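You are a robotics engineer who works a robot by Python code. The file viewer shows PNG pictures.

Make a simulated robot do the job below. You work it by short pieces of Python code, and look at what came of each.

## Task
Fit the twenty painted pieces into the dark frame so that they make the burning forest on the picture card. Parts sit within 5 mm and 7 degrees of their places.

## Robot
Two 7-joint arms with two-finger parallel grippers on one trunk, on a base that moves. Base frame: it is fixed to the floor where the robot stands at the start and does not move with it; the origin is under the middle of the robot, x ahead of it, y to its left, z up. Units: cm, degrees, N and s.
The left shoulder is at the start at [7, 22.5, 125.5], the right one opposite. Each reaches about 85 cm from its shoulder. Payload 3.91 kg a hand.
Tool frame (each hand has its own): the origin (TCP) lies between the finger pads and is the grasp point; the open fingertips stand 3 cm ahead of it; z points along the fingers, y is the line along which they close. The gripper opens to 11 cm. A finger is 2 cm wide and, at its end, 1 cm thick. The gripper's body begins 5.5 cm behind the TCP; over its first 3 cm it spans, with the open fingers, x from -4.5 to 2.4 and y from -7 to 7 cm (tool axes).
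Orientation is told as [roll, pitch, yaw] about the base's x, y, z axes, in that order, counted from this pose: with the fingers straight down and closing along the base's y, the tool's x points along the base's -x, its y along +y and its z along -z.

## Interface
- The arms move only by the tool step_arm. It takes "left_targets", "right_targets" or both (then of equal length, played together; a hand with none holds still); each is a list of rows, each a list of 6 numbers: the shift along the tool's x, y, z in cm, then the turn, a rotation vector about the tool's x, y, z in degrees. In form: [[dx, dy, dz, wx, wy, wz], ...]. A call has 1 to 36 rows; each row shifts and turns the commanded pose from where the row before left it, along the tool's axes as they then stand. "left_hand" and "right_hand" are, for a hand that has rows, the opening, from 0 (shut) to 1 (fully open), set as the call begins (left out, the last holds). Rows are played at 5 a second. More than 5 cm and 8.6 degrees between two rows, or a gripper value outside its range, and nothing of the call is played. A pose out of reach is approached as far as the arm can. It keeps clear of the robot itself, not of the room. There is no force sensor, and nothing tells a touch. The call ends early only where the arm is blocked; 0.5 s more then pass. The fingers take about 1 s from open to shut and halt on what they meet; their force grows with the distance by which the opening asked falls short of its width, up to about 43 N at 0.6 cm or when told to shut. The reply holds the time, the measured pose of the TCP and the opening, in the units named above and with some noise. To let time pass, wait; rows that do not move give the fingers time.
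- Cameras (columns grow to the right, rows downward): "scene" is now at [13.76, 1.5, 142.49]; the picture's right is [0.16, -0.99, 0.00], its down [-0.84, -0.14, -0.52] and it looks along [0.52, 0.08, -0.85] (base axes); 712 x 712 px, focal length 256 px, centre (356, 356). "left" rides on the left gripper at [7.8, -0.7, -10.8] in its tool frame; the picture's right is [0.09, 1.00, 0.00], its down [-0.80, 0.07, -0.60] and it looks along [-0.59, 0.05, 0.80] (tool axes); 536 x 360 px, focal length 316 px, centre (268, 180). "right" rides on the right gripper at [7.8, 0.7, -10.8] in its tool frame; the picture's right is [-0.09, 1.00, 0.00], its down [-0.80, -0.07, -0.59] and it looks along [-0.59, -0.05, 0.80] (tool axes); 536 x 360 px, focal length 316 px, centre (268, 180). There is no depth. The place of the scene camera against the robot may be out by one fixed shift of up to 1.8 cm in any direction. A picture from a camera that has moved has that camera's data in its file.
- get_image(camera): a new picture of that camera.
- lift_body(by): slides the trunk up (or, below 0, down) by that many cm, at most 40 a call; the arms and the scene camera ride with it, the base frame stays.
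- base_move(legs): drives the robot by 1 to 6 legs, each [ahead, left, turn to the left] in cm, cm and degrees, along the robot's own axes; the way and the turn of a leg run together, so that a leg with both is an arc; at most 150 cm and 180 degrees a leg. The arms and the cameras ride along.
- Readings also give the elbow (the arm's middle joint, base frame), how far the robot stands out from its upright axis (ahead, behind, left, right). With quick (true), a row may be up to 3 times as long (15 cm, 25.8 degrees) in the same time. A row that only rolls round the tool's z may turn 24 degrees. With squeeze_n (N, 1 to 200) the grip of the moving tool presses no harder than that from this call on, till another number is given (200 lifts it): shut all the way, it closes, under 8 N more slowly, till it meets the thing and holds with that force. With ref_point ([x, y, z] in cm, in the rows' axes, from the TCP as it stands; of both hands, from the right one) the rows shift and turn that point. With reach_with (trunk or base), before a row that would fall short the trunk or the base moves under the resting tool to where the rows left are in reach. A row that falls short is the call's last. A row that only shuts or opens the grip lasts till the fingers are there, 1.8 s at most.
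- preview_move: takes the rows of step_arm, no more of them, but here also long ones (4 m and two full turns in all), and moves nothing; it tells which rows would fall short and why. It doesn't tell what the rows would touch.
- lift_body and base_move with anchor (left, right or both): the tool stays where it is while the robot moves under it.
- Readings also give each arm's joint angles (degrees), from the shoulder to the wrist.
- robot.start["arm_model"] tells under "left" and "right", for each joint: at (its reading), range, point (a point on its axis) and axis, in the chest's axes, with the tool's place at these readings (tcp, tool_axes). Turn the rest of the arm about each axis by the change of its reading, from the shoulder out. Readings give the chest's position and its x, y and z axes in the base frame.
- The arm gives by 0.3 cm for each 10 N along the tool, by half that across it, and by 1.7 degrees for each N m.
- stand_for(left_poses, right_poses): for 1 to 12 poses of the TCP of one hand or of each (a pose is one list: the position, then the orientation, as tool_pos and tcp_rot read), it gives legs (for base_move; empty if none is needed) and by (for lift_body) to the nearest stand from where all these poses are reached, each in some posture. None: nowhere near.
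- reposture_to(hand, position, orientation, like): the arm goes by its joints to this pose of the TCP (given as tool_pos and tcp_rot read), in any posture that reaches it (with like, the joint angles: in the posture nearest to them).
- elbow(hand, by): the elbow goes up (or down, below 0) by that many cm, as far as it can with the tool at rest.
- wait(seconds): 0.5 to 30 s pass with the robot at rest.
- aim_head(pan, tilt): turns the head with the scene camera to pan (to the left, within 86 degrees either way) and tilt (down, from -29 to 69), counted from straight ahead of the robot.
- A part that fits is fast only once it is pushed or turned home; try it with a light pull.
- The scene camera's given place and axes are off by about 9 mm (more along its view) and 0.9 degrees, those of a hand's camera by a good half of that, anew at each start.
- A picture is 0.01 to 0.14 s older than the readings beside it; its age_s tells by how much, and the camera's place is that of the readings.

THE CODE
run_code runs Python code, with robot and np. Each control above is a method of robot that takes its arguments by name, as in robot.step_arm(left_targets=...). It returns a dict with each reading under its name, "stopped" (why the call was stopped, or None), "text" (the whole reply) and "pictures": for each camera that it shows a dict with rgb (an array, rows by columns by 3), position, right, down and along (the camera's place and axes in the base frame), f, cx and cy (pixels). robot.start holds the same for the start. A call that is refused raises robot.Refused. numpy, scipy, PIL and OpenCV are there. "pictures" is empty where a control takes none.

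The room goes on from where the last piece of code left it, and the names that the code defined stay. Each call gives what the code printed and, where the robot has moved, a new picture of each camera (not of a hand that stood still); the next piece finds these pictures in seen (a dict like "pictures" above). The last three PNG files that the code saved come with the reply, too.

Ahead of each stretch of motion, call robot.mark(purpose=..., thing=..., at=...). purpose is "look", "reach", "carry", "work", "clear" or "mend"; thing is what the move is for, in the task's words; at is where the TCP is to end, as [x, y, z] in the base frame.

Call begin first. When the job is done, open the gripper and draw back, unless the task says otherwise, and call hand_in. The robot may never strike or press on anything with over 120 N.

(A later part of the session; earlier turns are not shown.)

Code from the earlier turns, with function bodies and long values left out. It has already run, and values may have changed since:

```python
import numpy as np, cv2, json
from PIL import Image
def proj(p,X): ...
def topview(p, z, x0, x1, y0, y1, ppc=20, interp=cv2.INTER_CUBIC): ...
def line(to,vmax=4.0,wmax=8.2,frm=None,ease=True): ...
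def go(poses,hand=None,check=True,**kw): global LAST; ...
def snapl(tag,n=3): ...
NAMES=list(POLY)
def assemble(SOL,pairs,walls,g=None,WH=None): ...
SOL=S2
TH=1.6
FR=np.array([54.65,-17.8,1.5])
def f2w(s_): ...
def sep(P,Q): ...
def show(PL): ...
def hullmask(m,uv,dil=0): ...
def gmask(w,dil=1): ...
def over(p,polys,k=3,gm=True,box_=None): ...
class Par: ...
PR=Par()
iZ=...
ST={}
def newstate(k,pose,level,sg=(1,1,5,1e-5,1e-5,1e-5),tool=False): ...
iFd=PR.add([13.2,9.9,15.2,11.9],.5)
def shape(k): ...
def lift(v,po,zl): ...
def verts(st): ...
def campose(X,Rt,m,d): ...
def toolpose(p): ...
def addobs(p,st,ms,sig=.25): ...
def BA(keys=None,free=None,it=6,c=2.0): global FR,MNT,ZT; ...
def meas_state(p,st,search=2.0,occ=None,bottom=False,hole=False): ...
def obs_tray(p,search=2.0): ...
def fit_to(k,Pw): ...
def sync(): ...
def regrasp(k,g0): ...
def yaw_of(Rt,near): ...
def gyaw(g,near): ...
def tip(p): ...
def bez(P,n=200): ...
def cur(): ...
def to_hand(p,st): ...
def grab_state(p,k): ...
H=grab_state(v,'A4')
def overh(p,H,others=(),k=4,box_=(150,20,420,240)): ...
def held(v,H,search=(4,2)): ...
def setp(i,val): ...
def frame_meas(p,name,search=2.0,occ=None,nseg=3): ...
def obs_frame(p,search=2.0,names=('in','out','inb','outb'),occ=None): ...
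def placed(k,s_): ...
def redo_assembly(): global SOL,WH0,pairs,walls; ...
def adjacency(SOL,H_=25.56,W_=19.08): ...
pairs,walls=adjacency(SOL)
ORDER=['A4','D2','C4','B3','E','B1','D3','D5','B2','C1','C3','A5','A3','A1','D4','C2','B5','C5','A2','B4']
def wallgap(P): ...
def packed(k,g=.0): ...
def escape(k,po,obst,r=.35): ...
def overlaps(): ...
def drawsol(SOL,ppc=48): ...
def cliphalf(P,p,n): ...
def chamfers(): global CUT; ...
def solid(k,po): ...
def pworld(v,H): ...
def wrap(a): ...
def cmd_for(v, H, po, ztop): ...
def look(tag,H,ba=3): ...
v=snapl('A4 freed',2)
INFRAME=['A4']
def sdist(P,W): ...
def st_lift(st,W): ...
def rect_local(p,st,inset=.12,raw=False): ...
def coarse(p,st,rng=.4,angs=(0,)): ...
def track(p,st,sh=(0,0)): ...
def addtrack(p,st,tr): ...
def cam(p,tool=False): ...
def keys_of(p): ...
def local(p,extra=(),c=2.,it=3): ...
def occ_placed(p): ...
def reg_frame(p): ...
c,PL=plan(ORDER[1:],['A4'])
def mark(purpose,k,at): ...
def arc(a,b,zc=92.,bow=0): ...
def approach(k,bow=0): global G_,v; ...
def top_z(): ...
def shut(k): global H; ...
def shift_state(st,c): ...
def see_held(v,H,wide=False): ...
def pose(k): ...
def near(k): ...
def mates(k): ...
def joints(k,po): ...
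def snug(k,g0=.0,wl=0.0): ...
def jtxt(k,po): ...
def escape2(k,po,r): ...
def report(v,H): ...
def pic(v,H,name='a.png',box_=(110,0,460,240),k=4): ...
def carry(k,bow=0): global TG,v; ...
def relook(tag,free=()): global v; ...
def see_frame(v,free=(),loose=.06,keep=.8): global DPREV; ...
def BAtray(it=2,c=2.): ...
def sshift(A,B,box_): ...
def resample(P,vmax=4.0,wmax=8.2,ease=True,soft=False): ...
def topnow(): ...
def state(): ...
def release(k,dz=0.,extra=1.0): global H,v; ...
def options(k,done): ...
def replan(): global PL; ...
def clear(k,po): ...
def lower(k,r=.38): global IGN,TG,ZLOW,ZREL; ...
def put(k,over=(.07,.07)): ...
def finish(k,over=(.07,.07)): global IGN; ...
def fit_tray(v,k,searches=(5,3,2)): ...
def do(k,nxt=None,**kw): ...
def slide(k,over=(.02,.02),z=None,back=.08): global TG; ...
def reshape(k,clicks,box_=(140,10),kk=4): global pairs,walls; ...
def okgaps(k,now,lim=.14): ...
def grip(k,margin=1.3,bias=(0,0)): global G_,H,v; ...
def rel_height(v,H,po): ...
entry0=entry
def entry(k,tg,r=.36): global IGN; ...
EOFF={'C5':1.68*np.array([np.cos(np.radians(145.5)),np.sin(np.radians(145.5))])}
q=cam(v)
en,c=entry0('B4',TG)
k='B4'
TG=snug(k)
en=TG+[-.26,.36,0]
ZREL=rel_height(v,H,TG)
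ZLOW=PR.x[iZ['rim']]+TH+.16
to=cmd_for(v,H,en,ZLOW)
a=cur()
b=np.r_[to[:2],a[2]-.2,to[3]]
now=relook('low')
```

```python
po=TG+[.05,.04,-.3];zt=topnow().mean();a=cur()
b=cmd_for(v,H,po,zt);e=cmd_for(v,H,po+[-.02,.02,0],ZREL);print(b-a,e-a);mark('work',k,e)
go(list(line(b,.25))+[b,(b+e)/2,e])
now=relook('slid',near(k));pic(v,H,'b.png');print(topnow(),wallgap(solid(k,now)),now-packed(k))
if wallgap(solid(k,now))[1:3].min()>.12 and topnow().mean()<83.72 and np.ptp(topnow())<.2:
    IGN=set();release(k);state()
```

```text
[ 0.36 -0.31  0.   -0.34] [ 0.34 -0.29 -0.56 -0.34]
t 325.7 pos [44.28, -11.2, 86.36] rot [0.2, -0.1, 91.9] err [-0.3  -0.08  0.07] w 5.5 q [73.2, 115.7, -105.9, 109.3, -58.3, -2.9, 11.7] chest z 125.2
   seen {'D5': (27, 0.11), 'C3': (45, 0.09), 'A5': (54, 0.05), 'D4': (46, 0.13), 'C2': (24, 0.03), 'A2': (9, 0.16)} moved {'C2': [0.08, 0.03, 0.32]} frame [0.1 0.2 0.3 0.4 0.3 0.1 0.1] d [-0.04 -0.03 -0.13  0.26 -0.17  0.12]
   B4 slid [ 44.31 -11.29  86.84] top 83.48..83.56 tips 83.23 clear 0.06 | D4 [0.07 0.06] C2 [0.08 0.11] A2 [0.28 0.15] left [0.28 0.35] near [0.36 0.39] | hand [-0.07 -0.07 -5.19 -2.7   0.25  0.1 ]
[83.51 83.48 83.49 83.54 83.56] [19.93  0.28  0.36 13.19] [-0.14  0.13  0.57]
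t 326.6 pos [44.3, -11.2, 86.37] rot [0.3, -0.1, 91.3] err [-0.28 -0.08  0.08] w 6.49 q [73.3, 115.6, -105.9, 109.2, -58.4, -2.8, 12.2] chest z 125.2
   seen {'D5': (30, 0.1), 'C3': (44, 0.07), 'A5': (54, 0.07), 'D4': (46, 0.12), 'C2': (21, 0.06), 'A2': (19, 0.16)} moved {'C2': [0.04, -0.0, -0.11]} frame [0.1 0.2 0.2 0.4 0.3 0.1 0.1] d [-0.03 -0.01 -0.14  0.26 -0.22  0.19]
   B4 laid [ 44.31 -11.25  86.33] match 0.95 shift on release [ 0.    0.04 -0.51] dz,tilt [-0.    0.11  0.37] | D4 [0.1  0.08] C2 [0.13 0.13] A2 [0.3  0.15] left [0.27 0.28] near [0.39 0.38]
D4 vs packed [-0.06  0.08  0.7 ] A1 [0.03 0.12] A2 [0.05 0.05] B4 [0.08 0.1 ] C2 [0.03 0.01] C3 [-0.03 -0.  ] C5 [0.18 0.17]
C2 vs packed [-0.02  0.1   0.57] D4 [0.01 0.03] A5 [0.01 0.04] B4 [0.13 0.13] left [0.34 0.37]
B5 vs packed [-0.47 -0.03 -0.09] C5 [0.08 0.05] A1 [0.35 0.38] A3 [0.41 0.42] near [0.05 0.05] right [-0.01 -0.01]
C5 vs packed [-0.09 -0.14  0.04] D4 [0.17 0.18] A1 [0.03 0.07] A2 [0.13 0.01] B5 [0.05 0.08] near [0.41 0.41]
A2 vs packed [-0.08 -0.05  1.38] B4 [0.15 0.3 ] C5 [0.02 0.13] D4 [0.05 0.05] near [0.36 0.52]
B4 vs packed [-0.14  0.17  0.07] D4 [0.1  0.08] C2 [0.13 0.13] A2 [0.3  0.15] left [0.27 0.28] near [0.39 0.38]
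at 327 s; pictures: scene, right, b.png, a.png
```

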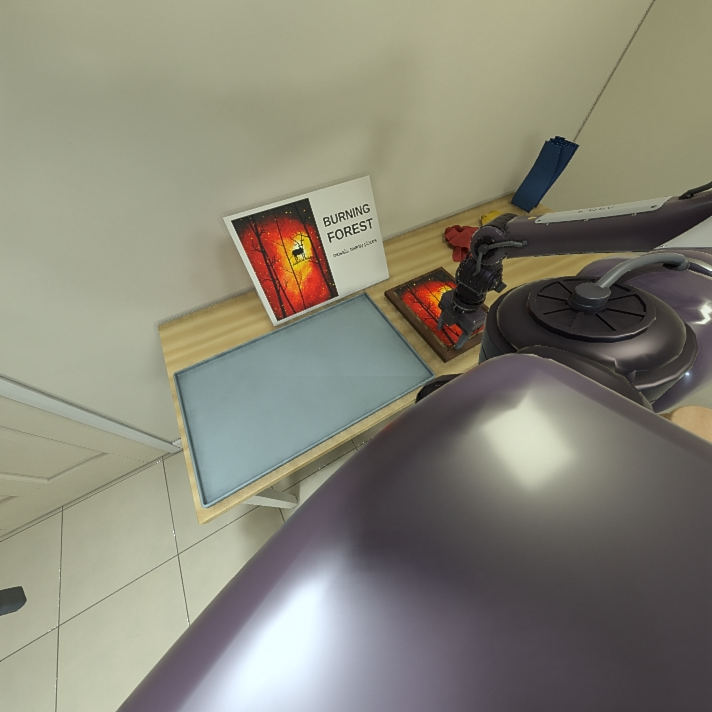

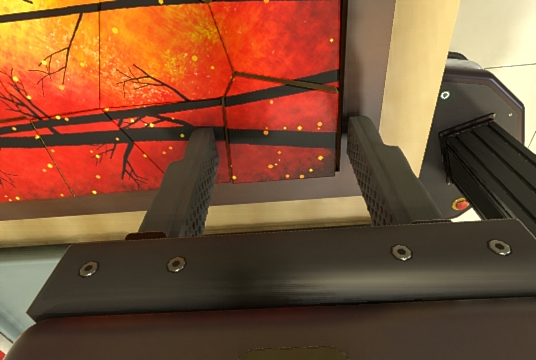

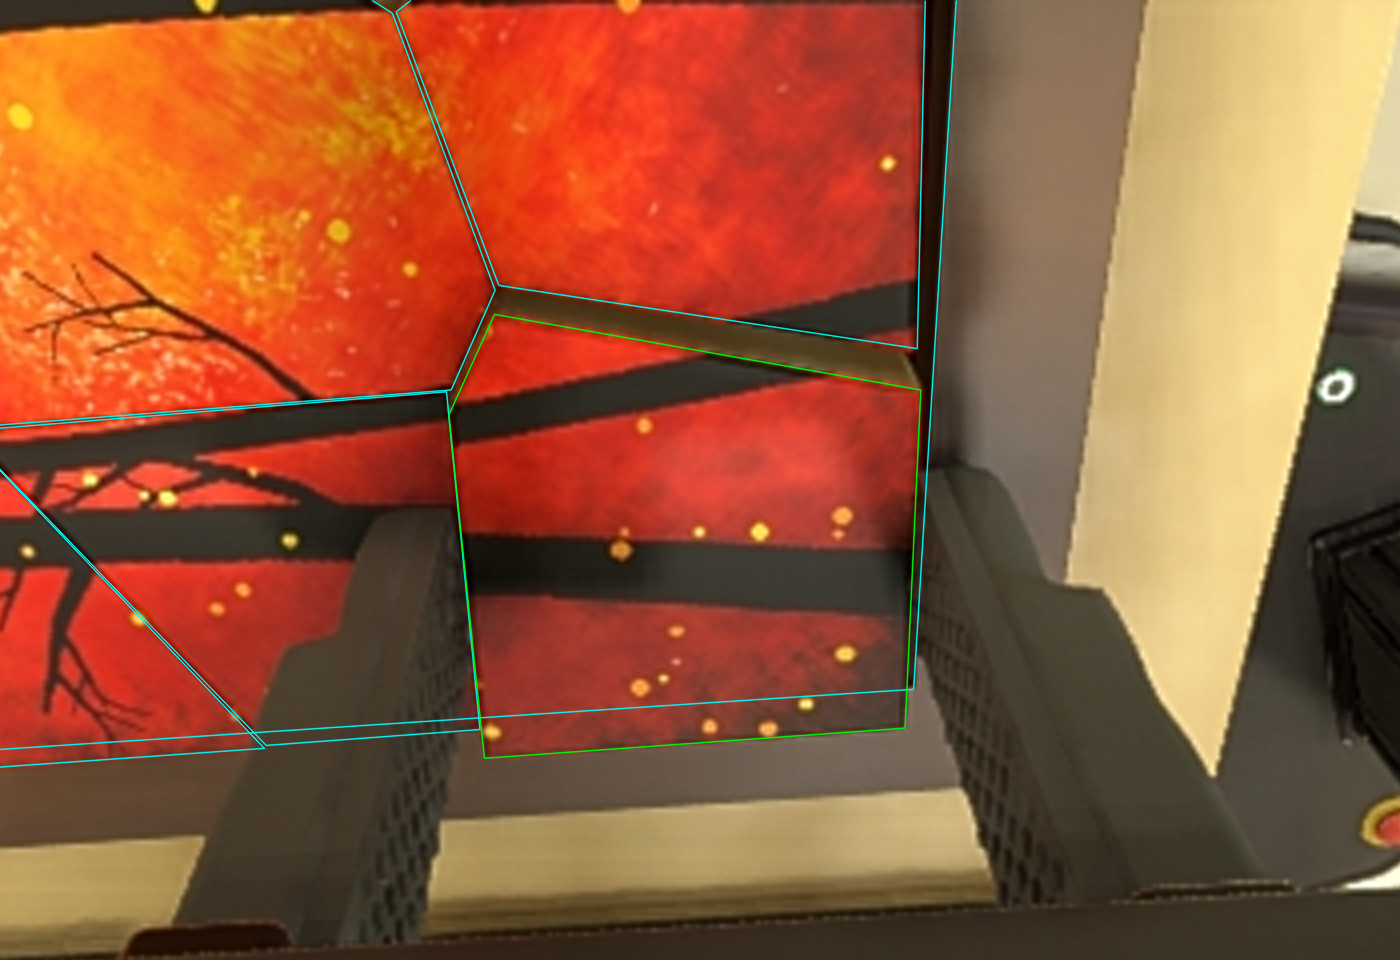

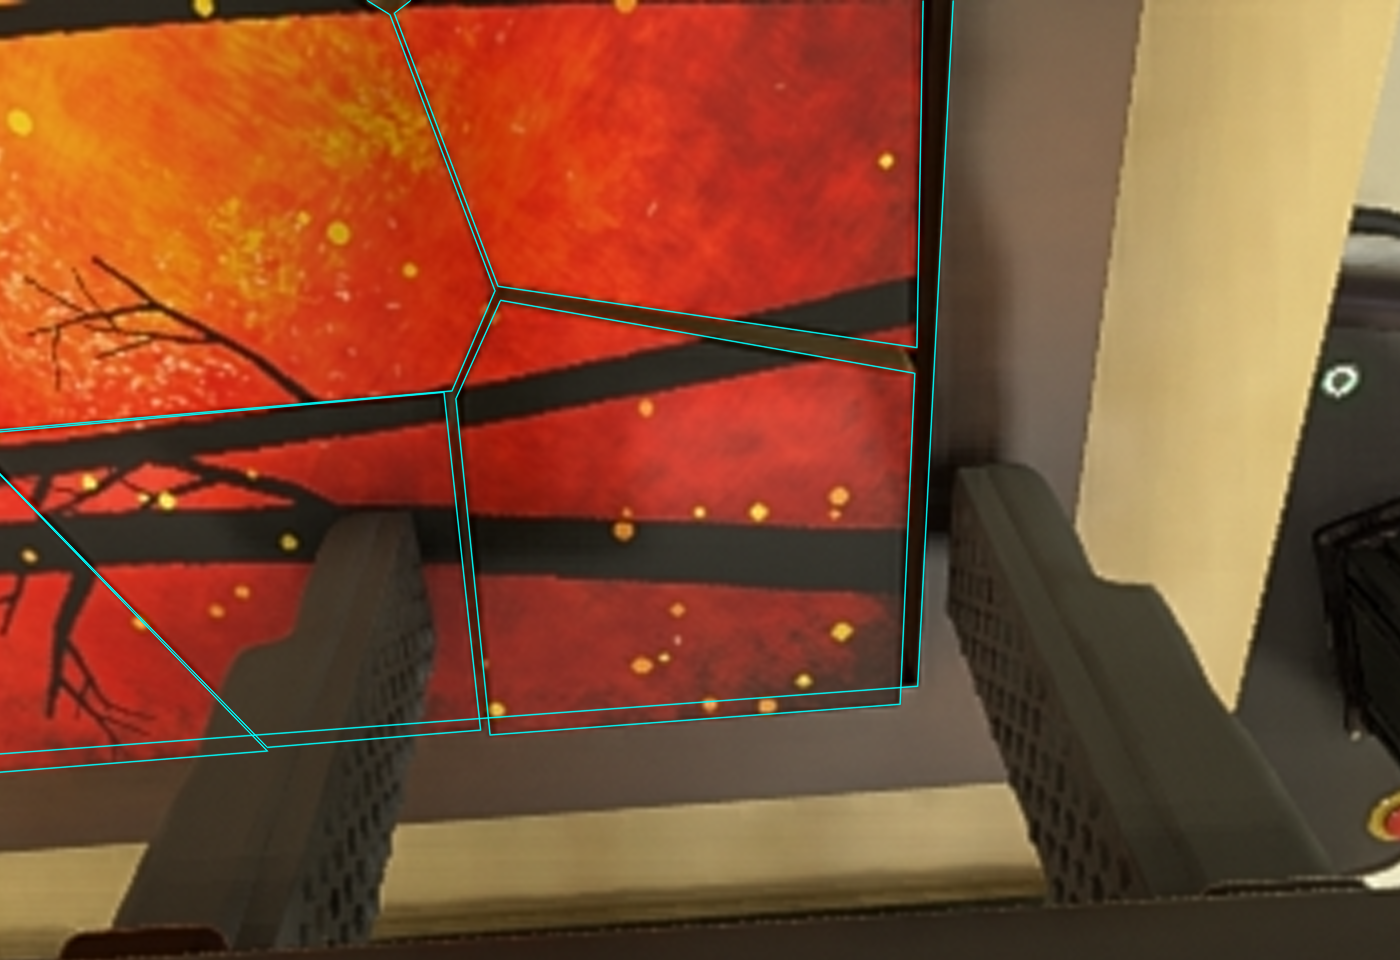

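```python
print('hollow',2*PR.x[iFd[:2]],PR.x[iFd])
S={}
for g in (0,.04,.08,.1,.12,.16,None):
    try:
        s,whg,o=assemble(SOL,pairs,walls,g);S[g]=s;print(g,whg.round(3),np.sqrt(np.mean(o.fun[:2*len(pairs)]**2)).round(4),o.cost)
    except Exception as e: print(g,e)
for k in ORDER:
    d0=pose(k)-f2w(S[0][k]);d1=pose(k)-f2w(S[.1][k])
    print(k,'g=0',d0[:2].round(2),np.hypot(*d0[:2]).round(2),'| g=.1',d1[:2].round(2),np.hypot(*d1[:2]).round(2),'ang',round(wrap(d0[2]),1))
```

```text
hollow [25.99 19.52] [13.    9.76 14.93 11.74]
0 [25.48 19.08  0.15] 0.0071 0.002376314172003917
0.04 [25.64 19.2   0.15] 0.0059 0.0018786982272036839
0.08 [25.8  19.32  0.15] 0.0052 0.0015741494556210406
0.1 [25.88 19.38  0.15] 0.0051 0.001503774574070015
0.12 [25.96 19.44  0.15] 0.0051 0.0014901020744058835
0.16 [26.12 19.56  0.15] 0.0055 0.0016290251519324684
None [25.94 19.43  0.12] 0.0051 0.0014882036694918513
A4 g=0 [ 0.25 -0.22] 0.34 | g=.1 [ 0.05 -0.08] 0.09 ang -0.1
D2 g=0 [ 0.23 -0.24] 0.33 | g=.1 [ 0.03 -0.2 ] 0.2 ang -0.3
C4 g=0 [ 0.23 -0.22] 0.32 | g=.1 [ 0.03 -0.28] 0.28 ang -0.5
B3 g=0 [0.28 0.05] 0.28 | g=.1 [ 0.08 -0.11] 0.13 ang -0.1
E g=0 [ 0.24 -0.22] 0.32 | g=.1 [ 0.14 -0.07] 0.15 ang -0.2
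B1 g=0 [ 0.2  -0.18] 0.27 | g=.1 [ 0.1  -0.13] 0.16 ang -0.7
D3 g=0 [ 0.22 -0.12] 0.25 | g=.1 [ 0.11 -0.17] 0.21 ang -0.5
D5 g=0 [0.28 0.05] 0.29 | g=.1 [ 0.18 -0.1 ] 0.21 ang -0.0
B2 g=0 [ 0.29 -0.27] 0.4 | g=.1 [ 0.29 -0.12] 0.31 ang -0.3
C1 g=0 [ 0.2  -0.16] 0.25 | g=.1 [ 0.19 -0.11] 0.22 ang -0.1
C3 g=0 [ 0.2  -0.07] 0.21 | g=.1 [ 0.2  -0.12] 0.24 ang 0.5
A5 g=0 [ 0.23 -0.02] 0.23 | g=.1 [ 0.23 -0.17] 0.28 ang 0.4
A3 g=0 [ 0.21 -0.26] 0.33 | g=.1 [ 0.3  -0.11] 0.32 ang -0.0
A1 g=0 [ 0.26 -0.21] 0.34 | g=.1 [ 0.36 -0.16] 0.39 ang -0.6
D4 g=0 [ 0.21 -0.13] 0.25 | g=.1 [ 0.32 -0.18] 0.37 ang 0.7
C2 g=0 [ 0.24 -0.12] 0.27 | g=.1 [ 0.35 -0.27] 0.44 ang 0.6
B5 g=0 [-0.2  -0.24] 0.32 | g=.1 [-0.01 -0.08] 0.08 ang -0.1
C5 g=0 [ 0.17 -0.35] 0.4 | g=.1 [ 0.37 -0.31] 0.48 ang 0.0
A2 g=0 [ 0.18 -0.27] 0.32 | g=.1 [ 0.39 -0.31] 0.5 ang 1.4
B4 g=0 [ 0.12 -0.05] 0.13 | g=.1 [ 0.33 -0.19] 0.38 ang 0.1
at 327 s; pictures: none, as the robot has not moved
```

```python
NOM={k:f2w(S[.12][k]) for k in NAMES}
def devs(ks=None):
    for k in ks or ORDER:
        d0=pose(k)-f2w(S[0][k]);d1=pose(k)-f2w(S[.12][k])
        print('  ',k,'joints 1.2mm',d1[:2].round(2),np.hypot(*d1[:2]).round(2),'| no joints',np.hypot(*d0[:2]).round(2),'ang',round(wrap(d1[2]),1))
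def look_all(tag,free=(),n=2):
    global v
    v=snapl(tag,n);v['gm']=gmask(v['w']);cam(v)
    for k in free:
        c=coarse(v,ST[k],.55,(-1.5,0,1.5))
        if c is not None and c[0]>.6 and np.hypot(c[1],c[2])>.12: shift_state(ST[k],c)
    see_frame(v,free,.1);pic(v,None)
print(tip(v),cur())
t=tip(v);a=cur();c=(pose('C2')[:2]+pose('B4')[:2])/2
off=a-t
hov=np.r_[c,83.0+3+.2+.25,t[3]]+off;hov[3]=a[3]
press=hov-[0,0,.25+.2,0];dr=press+[-.33,.24,0,0];up=dr+[0,0,.7,0]
print(hov-a,press-a)
mark('work','C2',dr)
go([a+[0,0,.6,0],np.r_[(a[:2]+hov[:2])/2,a[2]+.8,a[3]],hov+[0,0,.4,0],hov,(hov+press)/2,press,press,press+(dr-press)/3,press+2*(dr-press)/3,dr,dr])
look_all('dab1',['C2','B4']);print(tip(v));devs(['A5','C2','B4','D4','A2'])
```

```text
[  44.27  -11.19   86.22 -268.53] [  44.58  -11.12   86.29 -268.22]
[ 2.56 -0.02  0.23  0.  ] [ 2.56 -0.02 -0.22  0.  ]
t 328.9 pos [46.6, -10.95, 86.35] rot [0.0, 0.0, 91.5] err [-0.2  -0.04  0.28] w 6.49 q [74.7, 112.0, -105.4, 106.2, -59.9, -2.4, 13.1] chest z 125.2
   seen {'D3': (20, 0.13), 'D5': (54, 0.06), 'C3': (47, 0.08), 'A5': (35, 0.05), 'D4': (47, 0.05), 'C2': (35, 0.04), 'A2': (15, 0.13), 'B4': (43, 0.09)} moved {'C2': [-0.17, -0.02, -0.16], 'B4': [-0.1, -0.01, -0.05]} frame [0.1 0.2 0.2 0.1 0.1 0.3] d [-0.13  0.02 -0.13  0.17 -0.15 -0.1 ]
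[  46.48  -10.92   86.22 -268.6 ]
   A5 joints 1.2mm [ 0.23 -0.2 ] 0.3 | no joints 0.23 ang 0.4
   C2 joints 1.2mm [ 0.17 -0.11] 0.2 | no joints 0.08 ang 0.4
   B4 joints 1.2mm [ 0.19 -0.06] 0.2 | no joints 0.12 ang 0.0
   D4 joints 1.2mm [ 0.34 -0.19] 0.39 | no joints 0.24 ang 0.8
   A2 joints 1.2mm [ 0.43 -0.32] 0.53 | no joints 0.31 ang 1.3
at 329 s; pictures: scene, right, a.png
```

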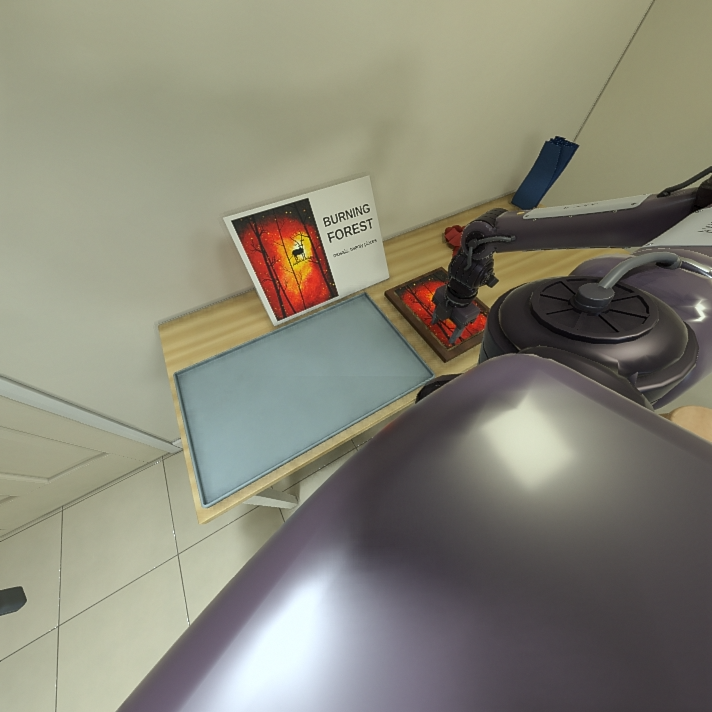

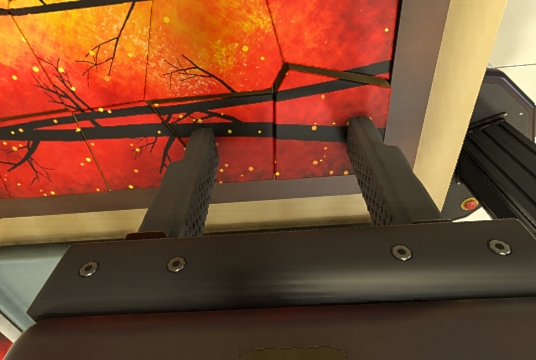

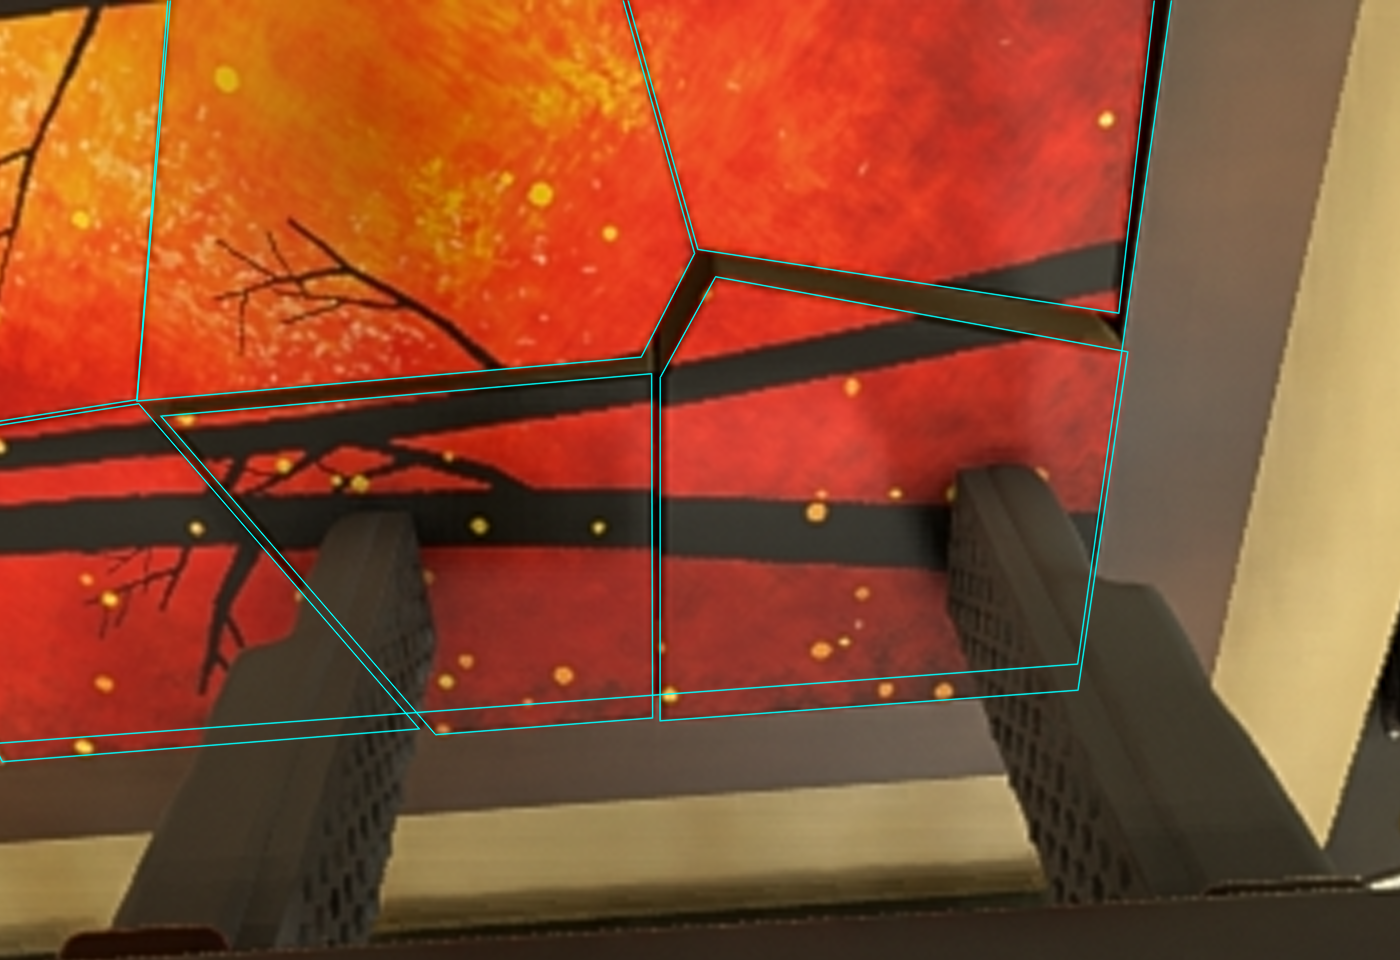

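```python
def dab(ks,c,d,zpress):
    a=cur();t=tip(v);off=(a-t)[:2]-[.05,-.03]
    press=np.r_[c+off,zpress,a[3]];hov=press+[0,0,.45,0];dr=press+np.r_[d,0,0]
    mark('work',ks[0],dr)
    mid=[np.r_[a[:2]+(hov[:2]-a[:2])*f,zpress+h,a[3]] for f,h in((0,.55),(.1,1.05),(.5,1.25),(.92,1.0))]
    go(mid+[hov,(hov+press)/2,press,press+(dr-press)/3,press+2*(dr-press)/3,dr,dr])
    look_all('dab '+ks[0],ks);print(tip(v))
ZP=cur()[2]+.03
dab(['D4','A2'],np.array([46.7,-16.0]),[-.40,.28],ZP)
devs(['C2','B4','D4','A2','A1','C5'])
```

```text
t 331.2 pos [46.36, -15.91, 86.23] rot [0.0, 0.0, 91.5] err [-0.21 -0.23  0.13] w 6.5 q [72.5, 113.1, -104.9, 98.7, -58.2, 2.2, 5.8] chest z 125.21
   seen {'B3': (20, 0.15), 'B1': (10, 0.06), 'D3': (50, 0.07), 'D5': (38, 0.07), 'C1': (41, 0.06), 'C3': (54, 0.05), 'A1': (35, 0.07), 'D4': (33, 0.06), 'C2': (22, 0.05), 'C5': (34, 0.07), 'A2': (32, 0.08), 'B4': (43, 0.08)} moved {'A1': [-0.04, 0.04, 0.26], 'D4': [-0.17, 0.1, -0.06], 'A2': [-0.06, -0.01, -0.2]} frame [0.3 0.3 0.3] d [-0.09  0.   -0.02  0.19 -0.05 -0.05]
[  46.27  -15.89   86.21 -268.55]
   C2 joints 1.2mm [ 0.15 -0.11] 0.19 | no joints 0.07 ang 0.4
   B4 joints 1.2mm [ 0.18 -0.07] 0.2 | no joints 0.12 ang -0.0
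   D4 joints 1.2mm [ 0.17 -0.09] 0.19 | no joints 0.05 ang 0.7
   A2 joints 1.2mm [ 0.21 -0.2 ] 0.28 | no joints 0.15 ang 1.1
   A1 joints 1.2mm [ 0.34 -0.1 ] 0.35 | no joints 0.29 ang -0.2
   C5 joints 1.2mm [ 0.41 -0.3 ] 0.51 | no joints 0.4 ang 0.1
at 331 s; pictures: scene, right, a.png
```

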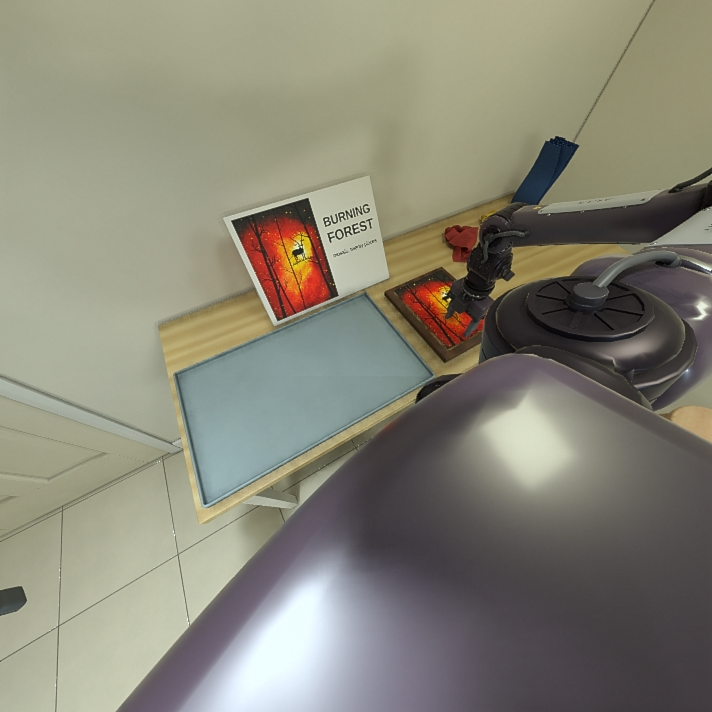

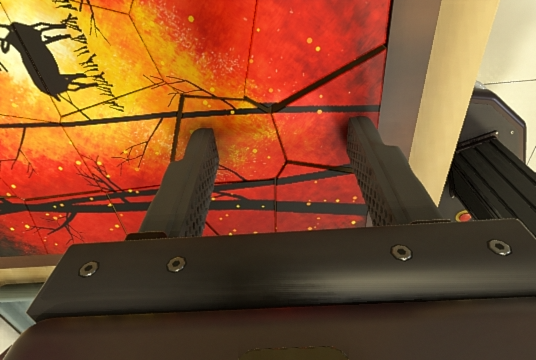

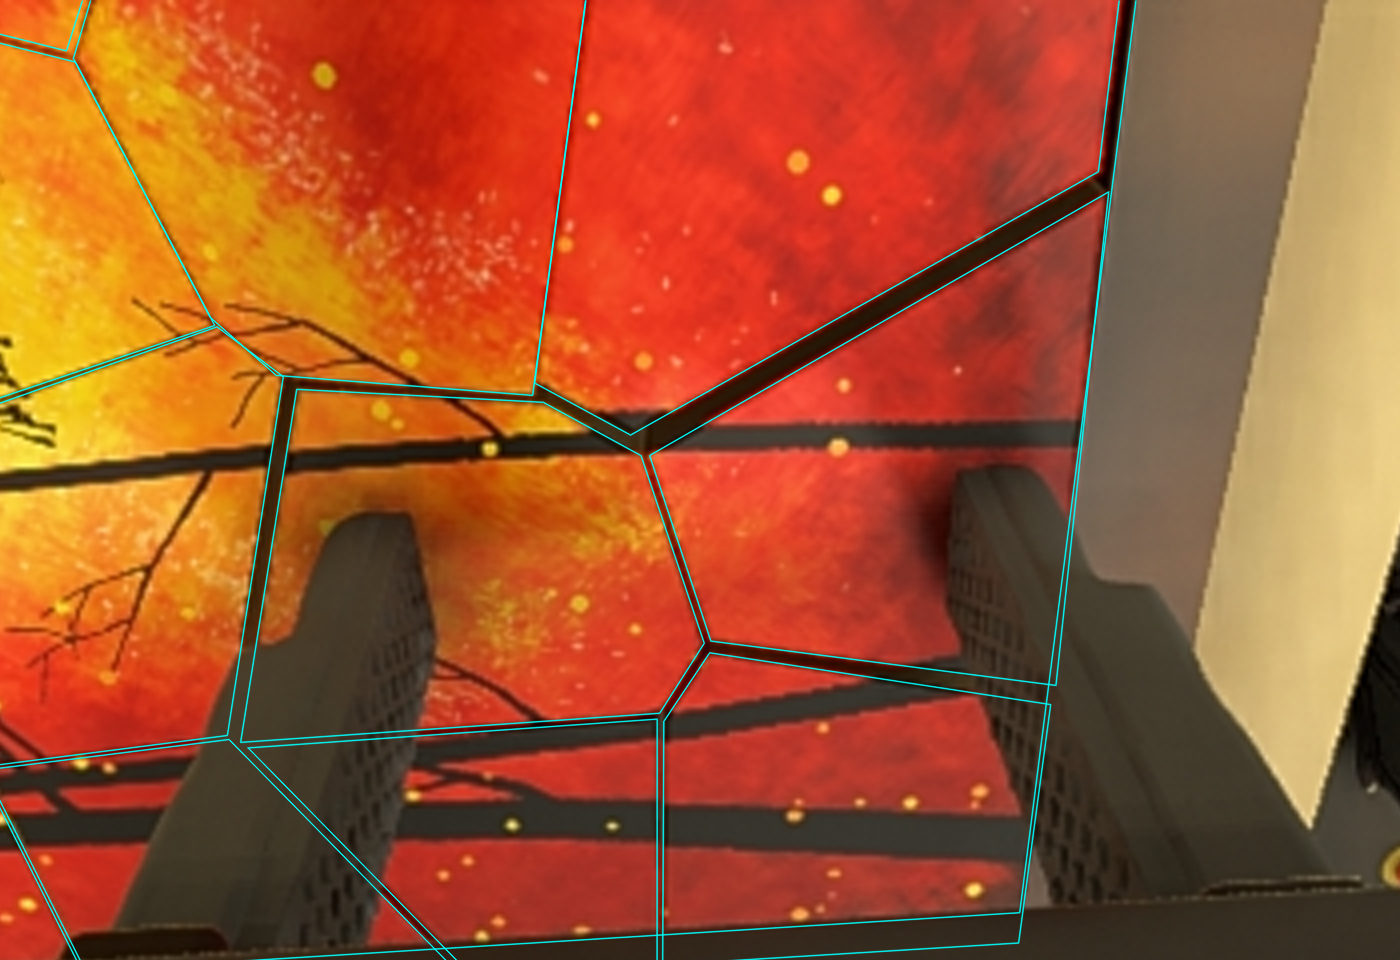

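```python
dab(['A1','C5'],np.array([47.2,-20.95]),[-.44,.40],ZP-.02)
devs(['C2','B4','D4','A2','A1','C5','A3','B5','B2'])
```

```text
t 333.5 pos [46.8, -20.4, 86.32] rot [0.0, 0.0, 91.3] err [-0.21 -0.1   0.24] w 6.51 q [74.4, 111.5, -107.5, 88.9, -58.0, 6.2, -1.2] chest z 125.64
   seen {'C4': (20, 0.07), 'B3': (17, 0.12), 'E': (16, 0.2), 'B1': (42, 0.06), 'D3': (42, 0.07), 'B2': (50, 0.09), 'C1': (38, 0.06), 'A3': (28, 0.13), 'A1': (37, 0.14), 'D4': (34, 0.17), 'B5': (38, 0.09), 'C5': (36, 0.1), 'A2': (19, 0.27)} moved {'E': [0.04, -0.01, 0.22], 'D3': [0.0, -0.03, 0.16], 'C1': [0.01, -0.04, 0.02], 'A1': [-0.07, -0.16, -0.01], 'D4': [-0.05, 0.08, -0.2], 'C5': [-0.04, -0.19, 0.0], 'A2': [-0.07, 0.05, -0.06]} frame [0.3 0.5] d [-0.05 -0.11 -0.15  0.03 -0.19  0.13]
[  46.76  -20.5    86.17 -268.57]
   C2 joints 1.2mm [ 0.15 -0.11] 0.19 | no joints 0.07 ang 0.4
   B4 joints 1.2mm [ 0.18 -0.07] 0.2 | no joints 0.12 ang -0.0
   D4 joints 1.2mm [ 0.12 -0.02] 0.12 | no joints 0.04 ang 0.5
   A2 joints 1.2mm [ 0.14 -0.15] 0.2 | no joints 0.14 ang 1.1
   A1 joints 1.2mm [0.11 0.13] 0.17 | no joints 0.06 ang -0.2
   C5 joints 1.2mm [ 0.09 -0.  ] 0.09 | no joints 0.16 ang 0.1
   A3 joints 1.2mm [ 0.32 -0.07] 0.33 | no joints 0.33 ang 0.1
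   B5 joints 1.2mm [ 0.03 -0.07] 0.08 | no joints 0.33 ang 0.1
   B2 joints 1.2mm [ 0.29 -0.07] 0.29 | no joints 0.38 ang -0.2
at 334 s; pictures: scene, right, a.png
```

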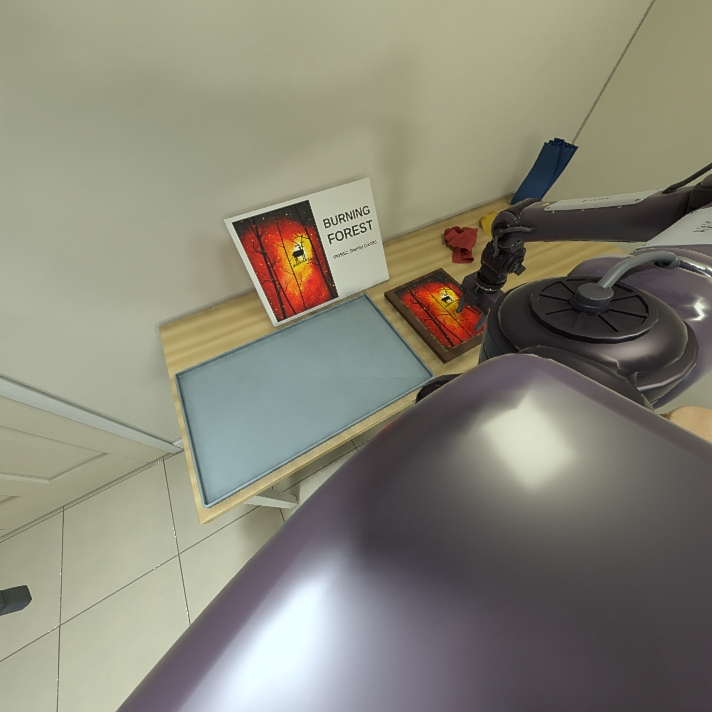

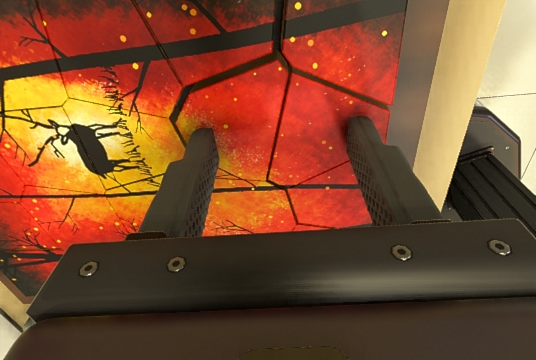

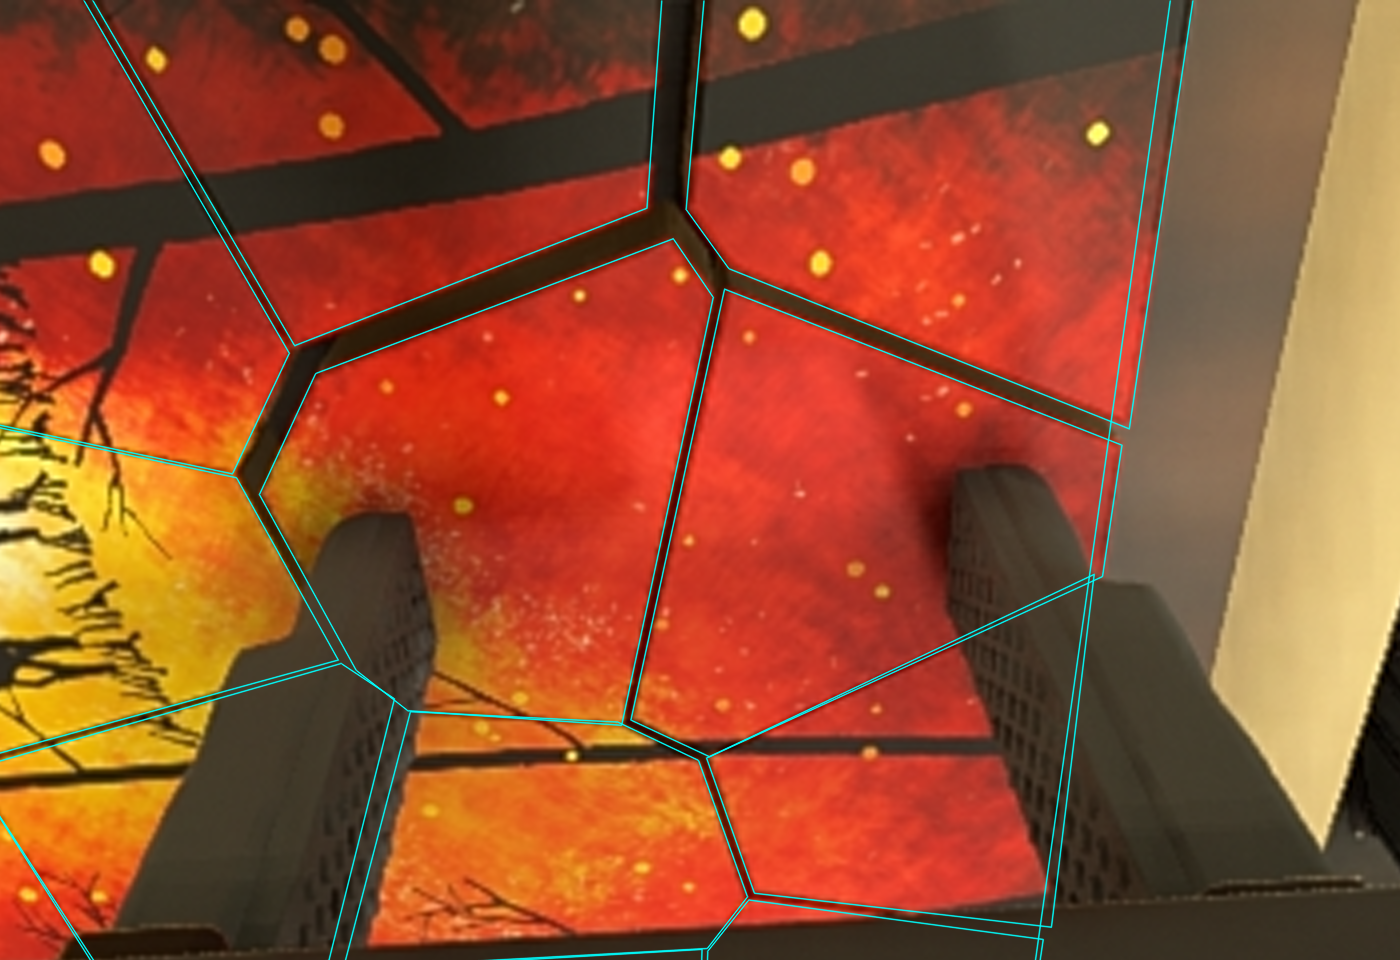

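```python
a=cur();to=np.r_[53.5,-26.5,104.,a[3]]
mark('clear','the twenty painted pieces',to) if False else robot.mark(purpose='clear',thing='the twenty painted pieces',at=[float(x) for x in to[:3]])
path=[a+[0,0,.6,0]]+list(resample(bez([a+[0,0,.6,0],a+[0,0,9,0],to]),3.2))
go(path,hand=1.0)
v=snapl('final',4);v['gm']=gmask(v['w']);cam(v)
Image.fromarray(overh(v,None,[verts(ST[j]) for j in INFRAME],3,(90,0,460,250))).save('a.png')
Image.fromarray(overh(v,None,[],3,(90,0,460,250))).save('b.png')
```

```text
t 335.8 pos [53.28, -26.46, 104.06] rot [0.1, -0.1, 91.6] err [-0.22  0.04  0.06] w 11.02 q [33.7, 110.9, -53.0, 68.8, -80.1, 22.4, -13.8] chest z 125.68
at 336 s; pictures: scene, right, a.png, b.png
```

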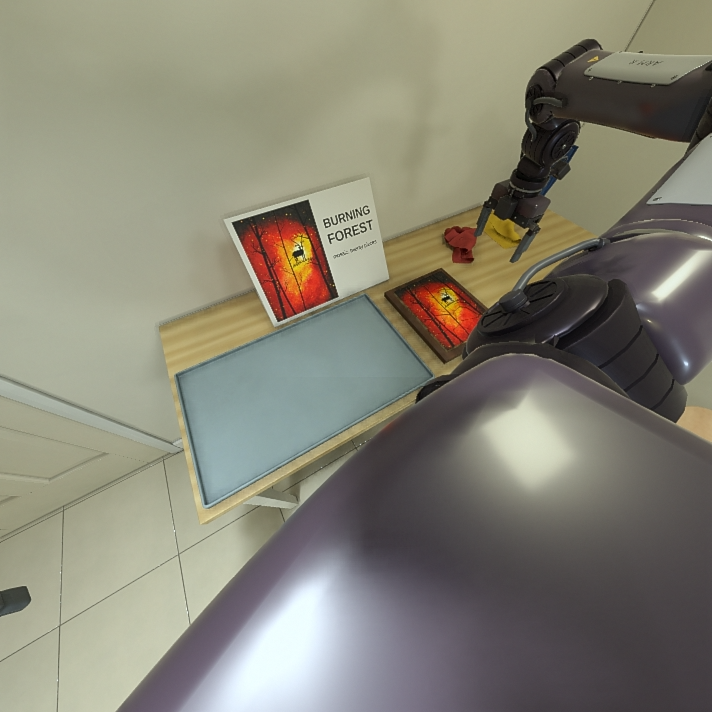

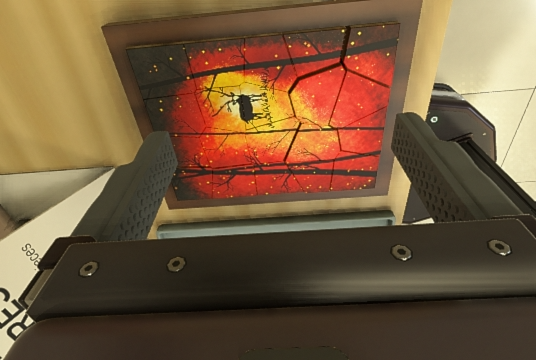

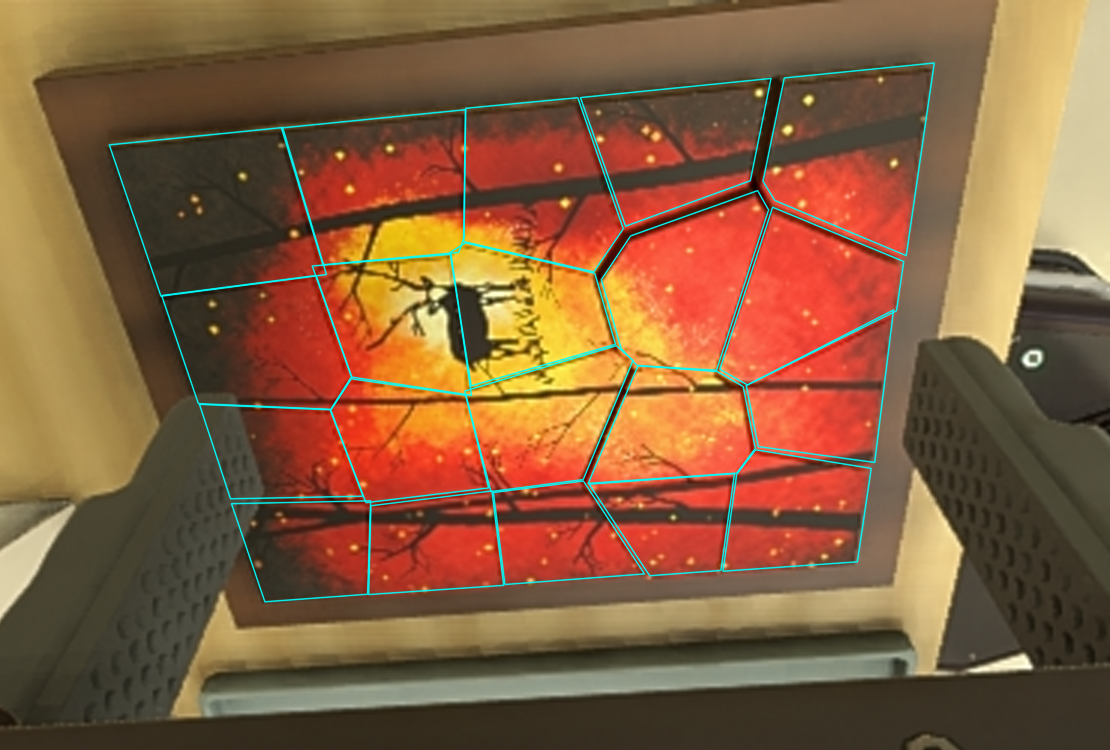

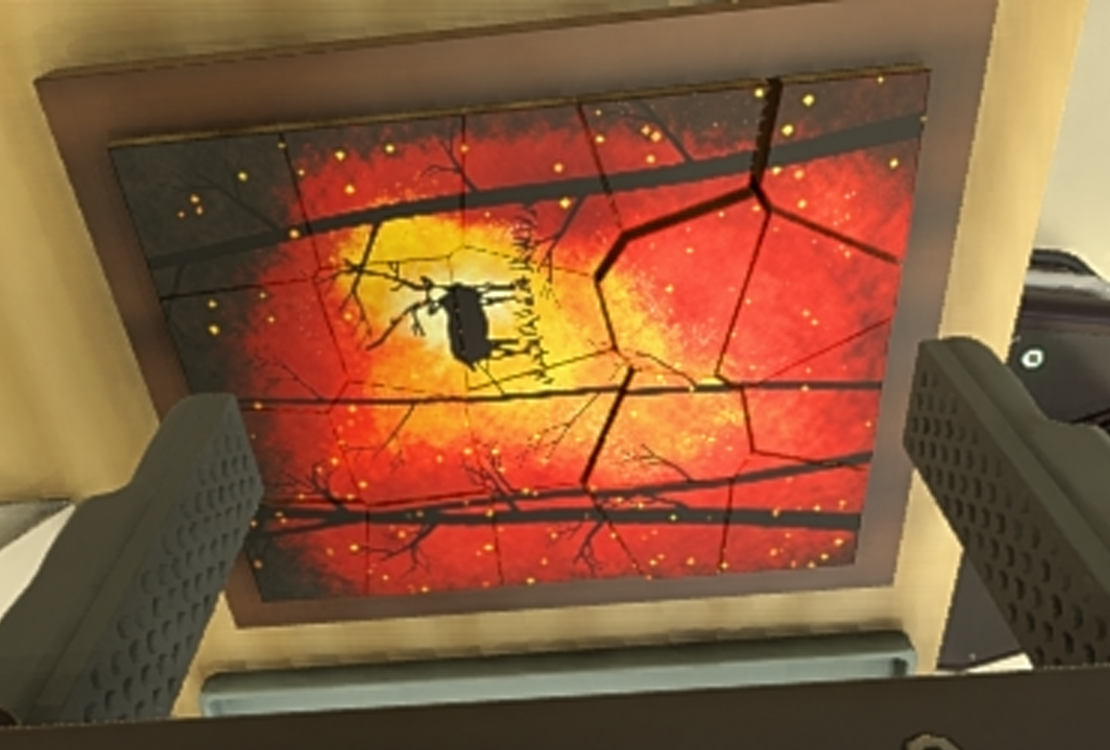

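```python
DPREV=np.zeros(6)
see_frame(v,(),.05);see_frame(v,list(INFRAME),.06,1.0)
devs()
top=topview(cam(v),83.0,38.5,70,-30.5,-5,24)
sc=robot.get_image(camera='scene')['pictures']['scene']['rgb']
src=np.float32([[232,221],[309,199],[338,297],[277,322]]);Hh,Ww=top.shape[:2]
card=cv2.warpPerspective(sc,cv2.getPerspectiveTransform(src,np.float32([[70,60],[Ww-70,60],[Ww-70,Hh-70],[70,Hh-70]])),(Ww,Hh),flags=cv2.INTER_CUBIC)
Image.fromarray(np.hstack([top,card])).save('a.png')
print('frame',FR)
```

```text
seen {'A4': (50, 0.09), 'D2': (44, 0.1), 'C4': (24, 0.07), 'B3': (45, 0.09), 'E': (47, 0.07), 'B1': (46, 0.04), 'D3': (48, 0.05), 'D5': (40, 0.08), 'B2': (52, 0.06), 'C1': (37, 0.05), 'C3': (51, 0.08), 'A5': (42, 0.11), 'A3': (36, 0.08), 'A1': (51, 0.09), 'D4': (42, 0.1), 'C2': (42, 0.13), 'B5': (46, 0.05), 'C5': (30, 0.05), 'A2': (26, 0.19), 'B4': (58, 0.09)} moved {'D4': [0.0, 0.04, -0.03], 'C2': [-0.0, 0.03, -0.01], 'A2': [-0.01, 0.03, -0.05], 'B4': [-0.01, -0.03, 0.12]} frame [0.2 0.4 0.5 0.  0.2 0.3 0.2 0.1 0.8 0.  0.2] d [-0.13 -0.21 -0.12  0.32 -0.12  0.19]
   seen {'A4': (54, 0.1), 'D2': (52, 0.09), 'C4': (24, 0.06), 'B3': (45, 0.09), 'E': (45, 0.06), 'B1': (46, 0.05), 'D3': (44, 0.07), 'D5': (39, 0.13), 'B2': (54, 0.06), 'C1': (42, 0.05), 'C3': (51, 0.06), 'A5': (48, 0.07), 'A3': (42, 0.06), 'A1': (53, 0.08), 'D4': (49, 0.05), 'C2': (45, 0.1), 'B5': (50, 0.05), 'C5': (30, 0.07), 'A2': (34, 0.07), 'B4': (59, 0.09)} moved {'C2': [-0.0, 0.03, -0.12], 'A2': [-0.02, 0.03, -0.47]} frame [0.2 0.3 0.5 0.  0.2 0.4 0.2 0.1 0.8 0.1 0.2] d [-0.14 -0.23 -0.13  0.36 -0.15  0.19]
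   A4 joints 1.2mm [ 0.03 -0.07] 0.08 | no joints 0.37 ang 0.0
   D2 joints 1.2mm [ 0.01 -0.18] 0.18 | no joints 0.34 ang 0.0
   C4 joints 1.2mm [-0.01 -0.27] 0.27 | no joints 0.3 ang -0.4
   B3 joints 1.2mm [ 0.06 -0.16] 0.17 | no joints 0.3 ang 0.3
   E joints 1.2mm [ 0.16 -0.05] 0.17 | no joints 0.37 ang -0.0
   B1 joints 1.2mm [ 0.11 -0.14] 0.17 | no joints 0.31 ang -0.3
   D3 joints 1.2mm [ 0.1  -0.18] 0.21 | no joints 0.26 ang 0.1
   D5 joints 1.2mm [ 0.15 -0.16] 0.22 | no joints 0.26 ang 0.0
   B2 joints 1.2mm [ 0.29 -0.08] 0.3 | no joints 0.39 ang -0.1
   C1 joints 1.2mm [ 0.23 -0.13] 0.26 | no joints 0.3 ang -0.0
   C3 joints 1.2mm [ 0.21 -0.16] 0.26 | no joints 0.23 ang 0.2
   A5 joints 1.2mm [ 0.21 -0.23] 0.31 | no joints 0.22 ang 0.4
   A3 joints 1.2mm [ 0.33 -0.08] 0.34 | no joints 0.34 ang 0.0
   A1 joints 1.2mm [0.09 0.16] 0.19 | no joints 0.09 ang 0.1
   D4 joints 1.2mm [0.12 0.04] 0.13 | no joints 0.1 ang 0.5
   C2 joints 1.2mm [ 0.14 -0.06] 0.16 | no joints 0.12 ang 0.3
   B5 joints 1.2mm [ 0.04 -0.07] 0.08 | no joints 0.32 ang 0.1
   C5 joints 1.2mm [0.07 0.02] 0.07 | no joints 0.17 ang -0.0
   A2 joints 1.2mm [ 0.1  -0.09] 0.14 | no joints 0.15 ang 0.6
   B4 joints 1.2mm [ 0.17 -0.11] 0.2 | no joints 0.1 ang 0.3
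frame [ 54.32 -17.7    1.81]
at 336 s; pictures: a.png
```

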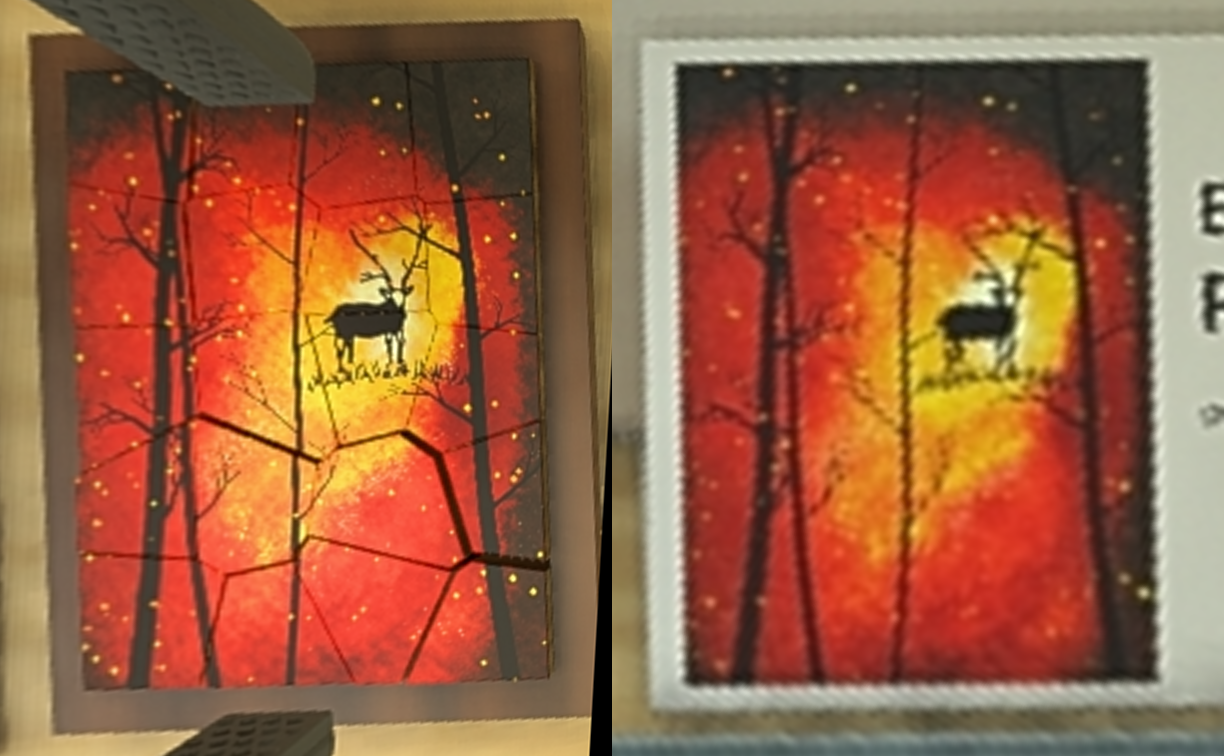

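Request:
hand_in()

```text
Handed in.
```

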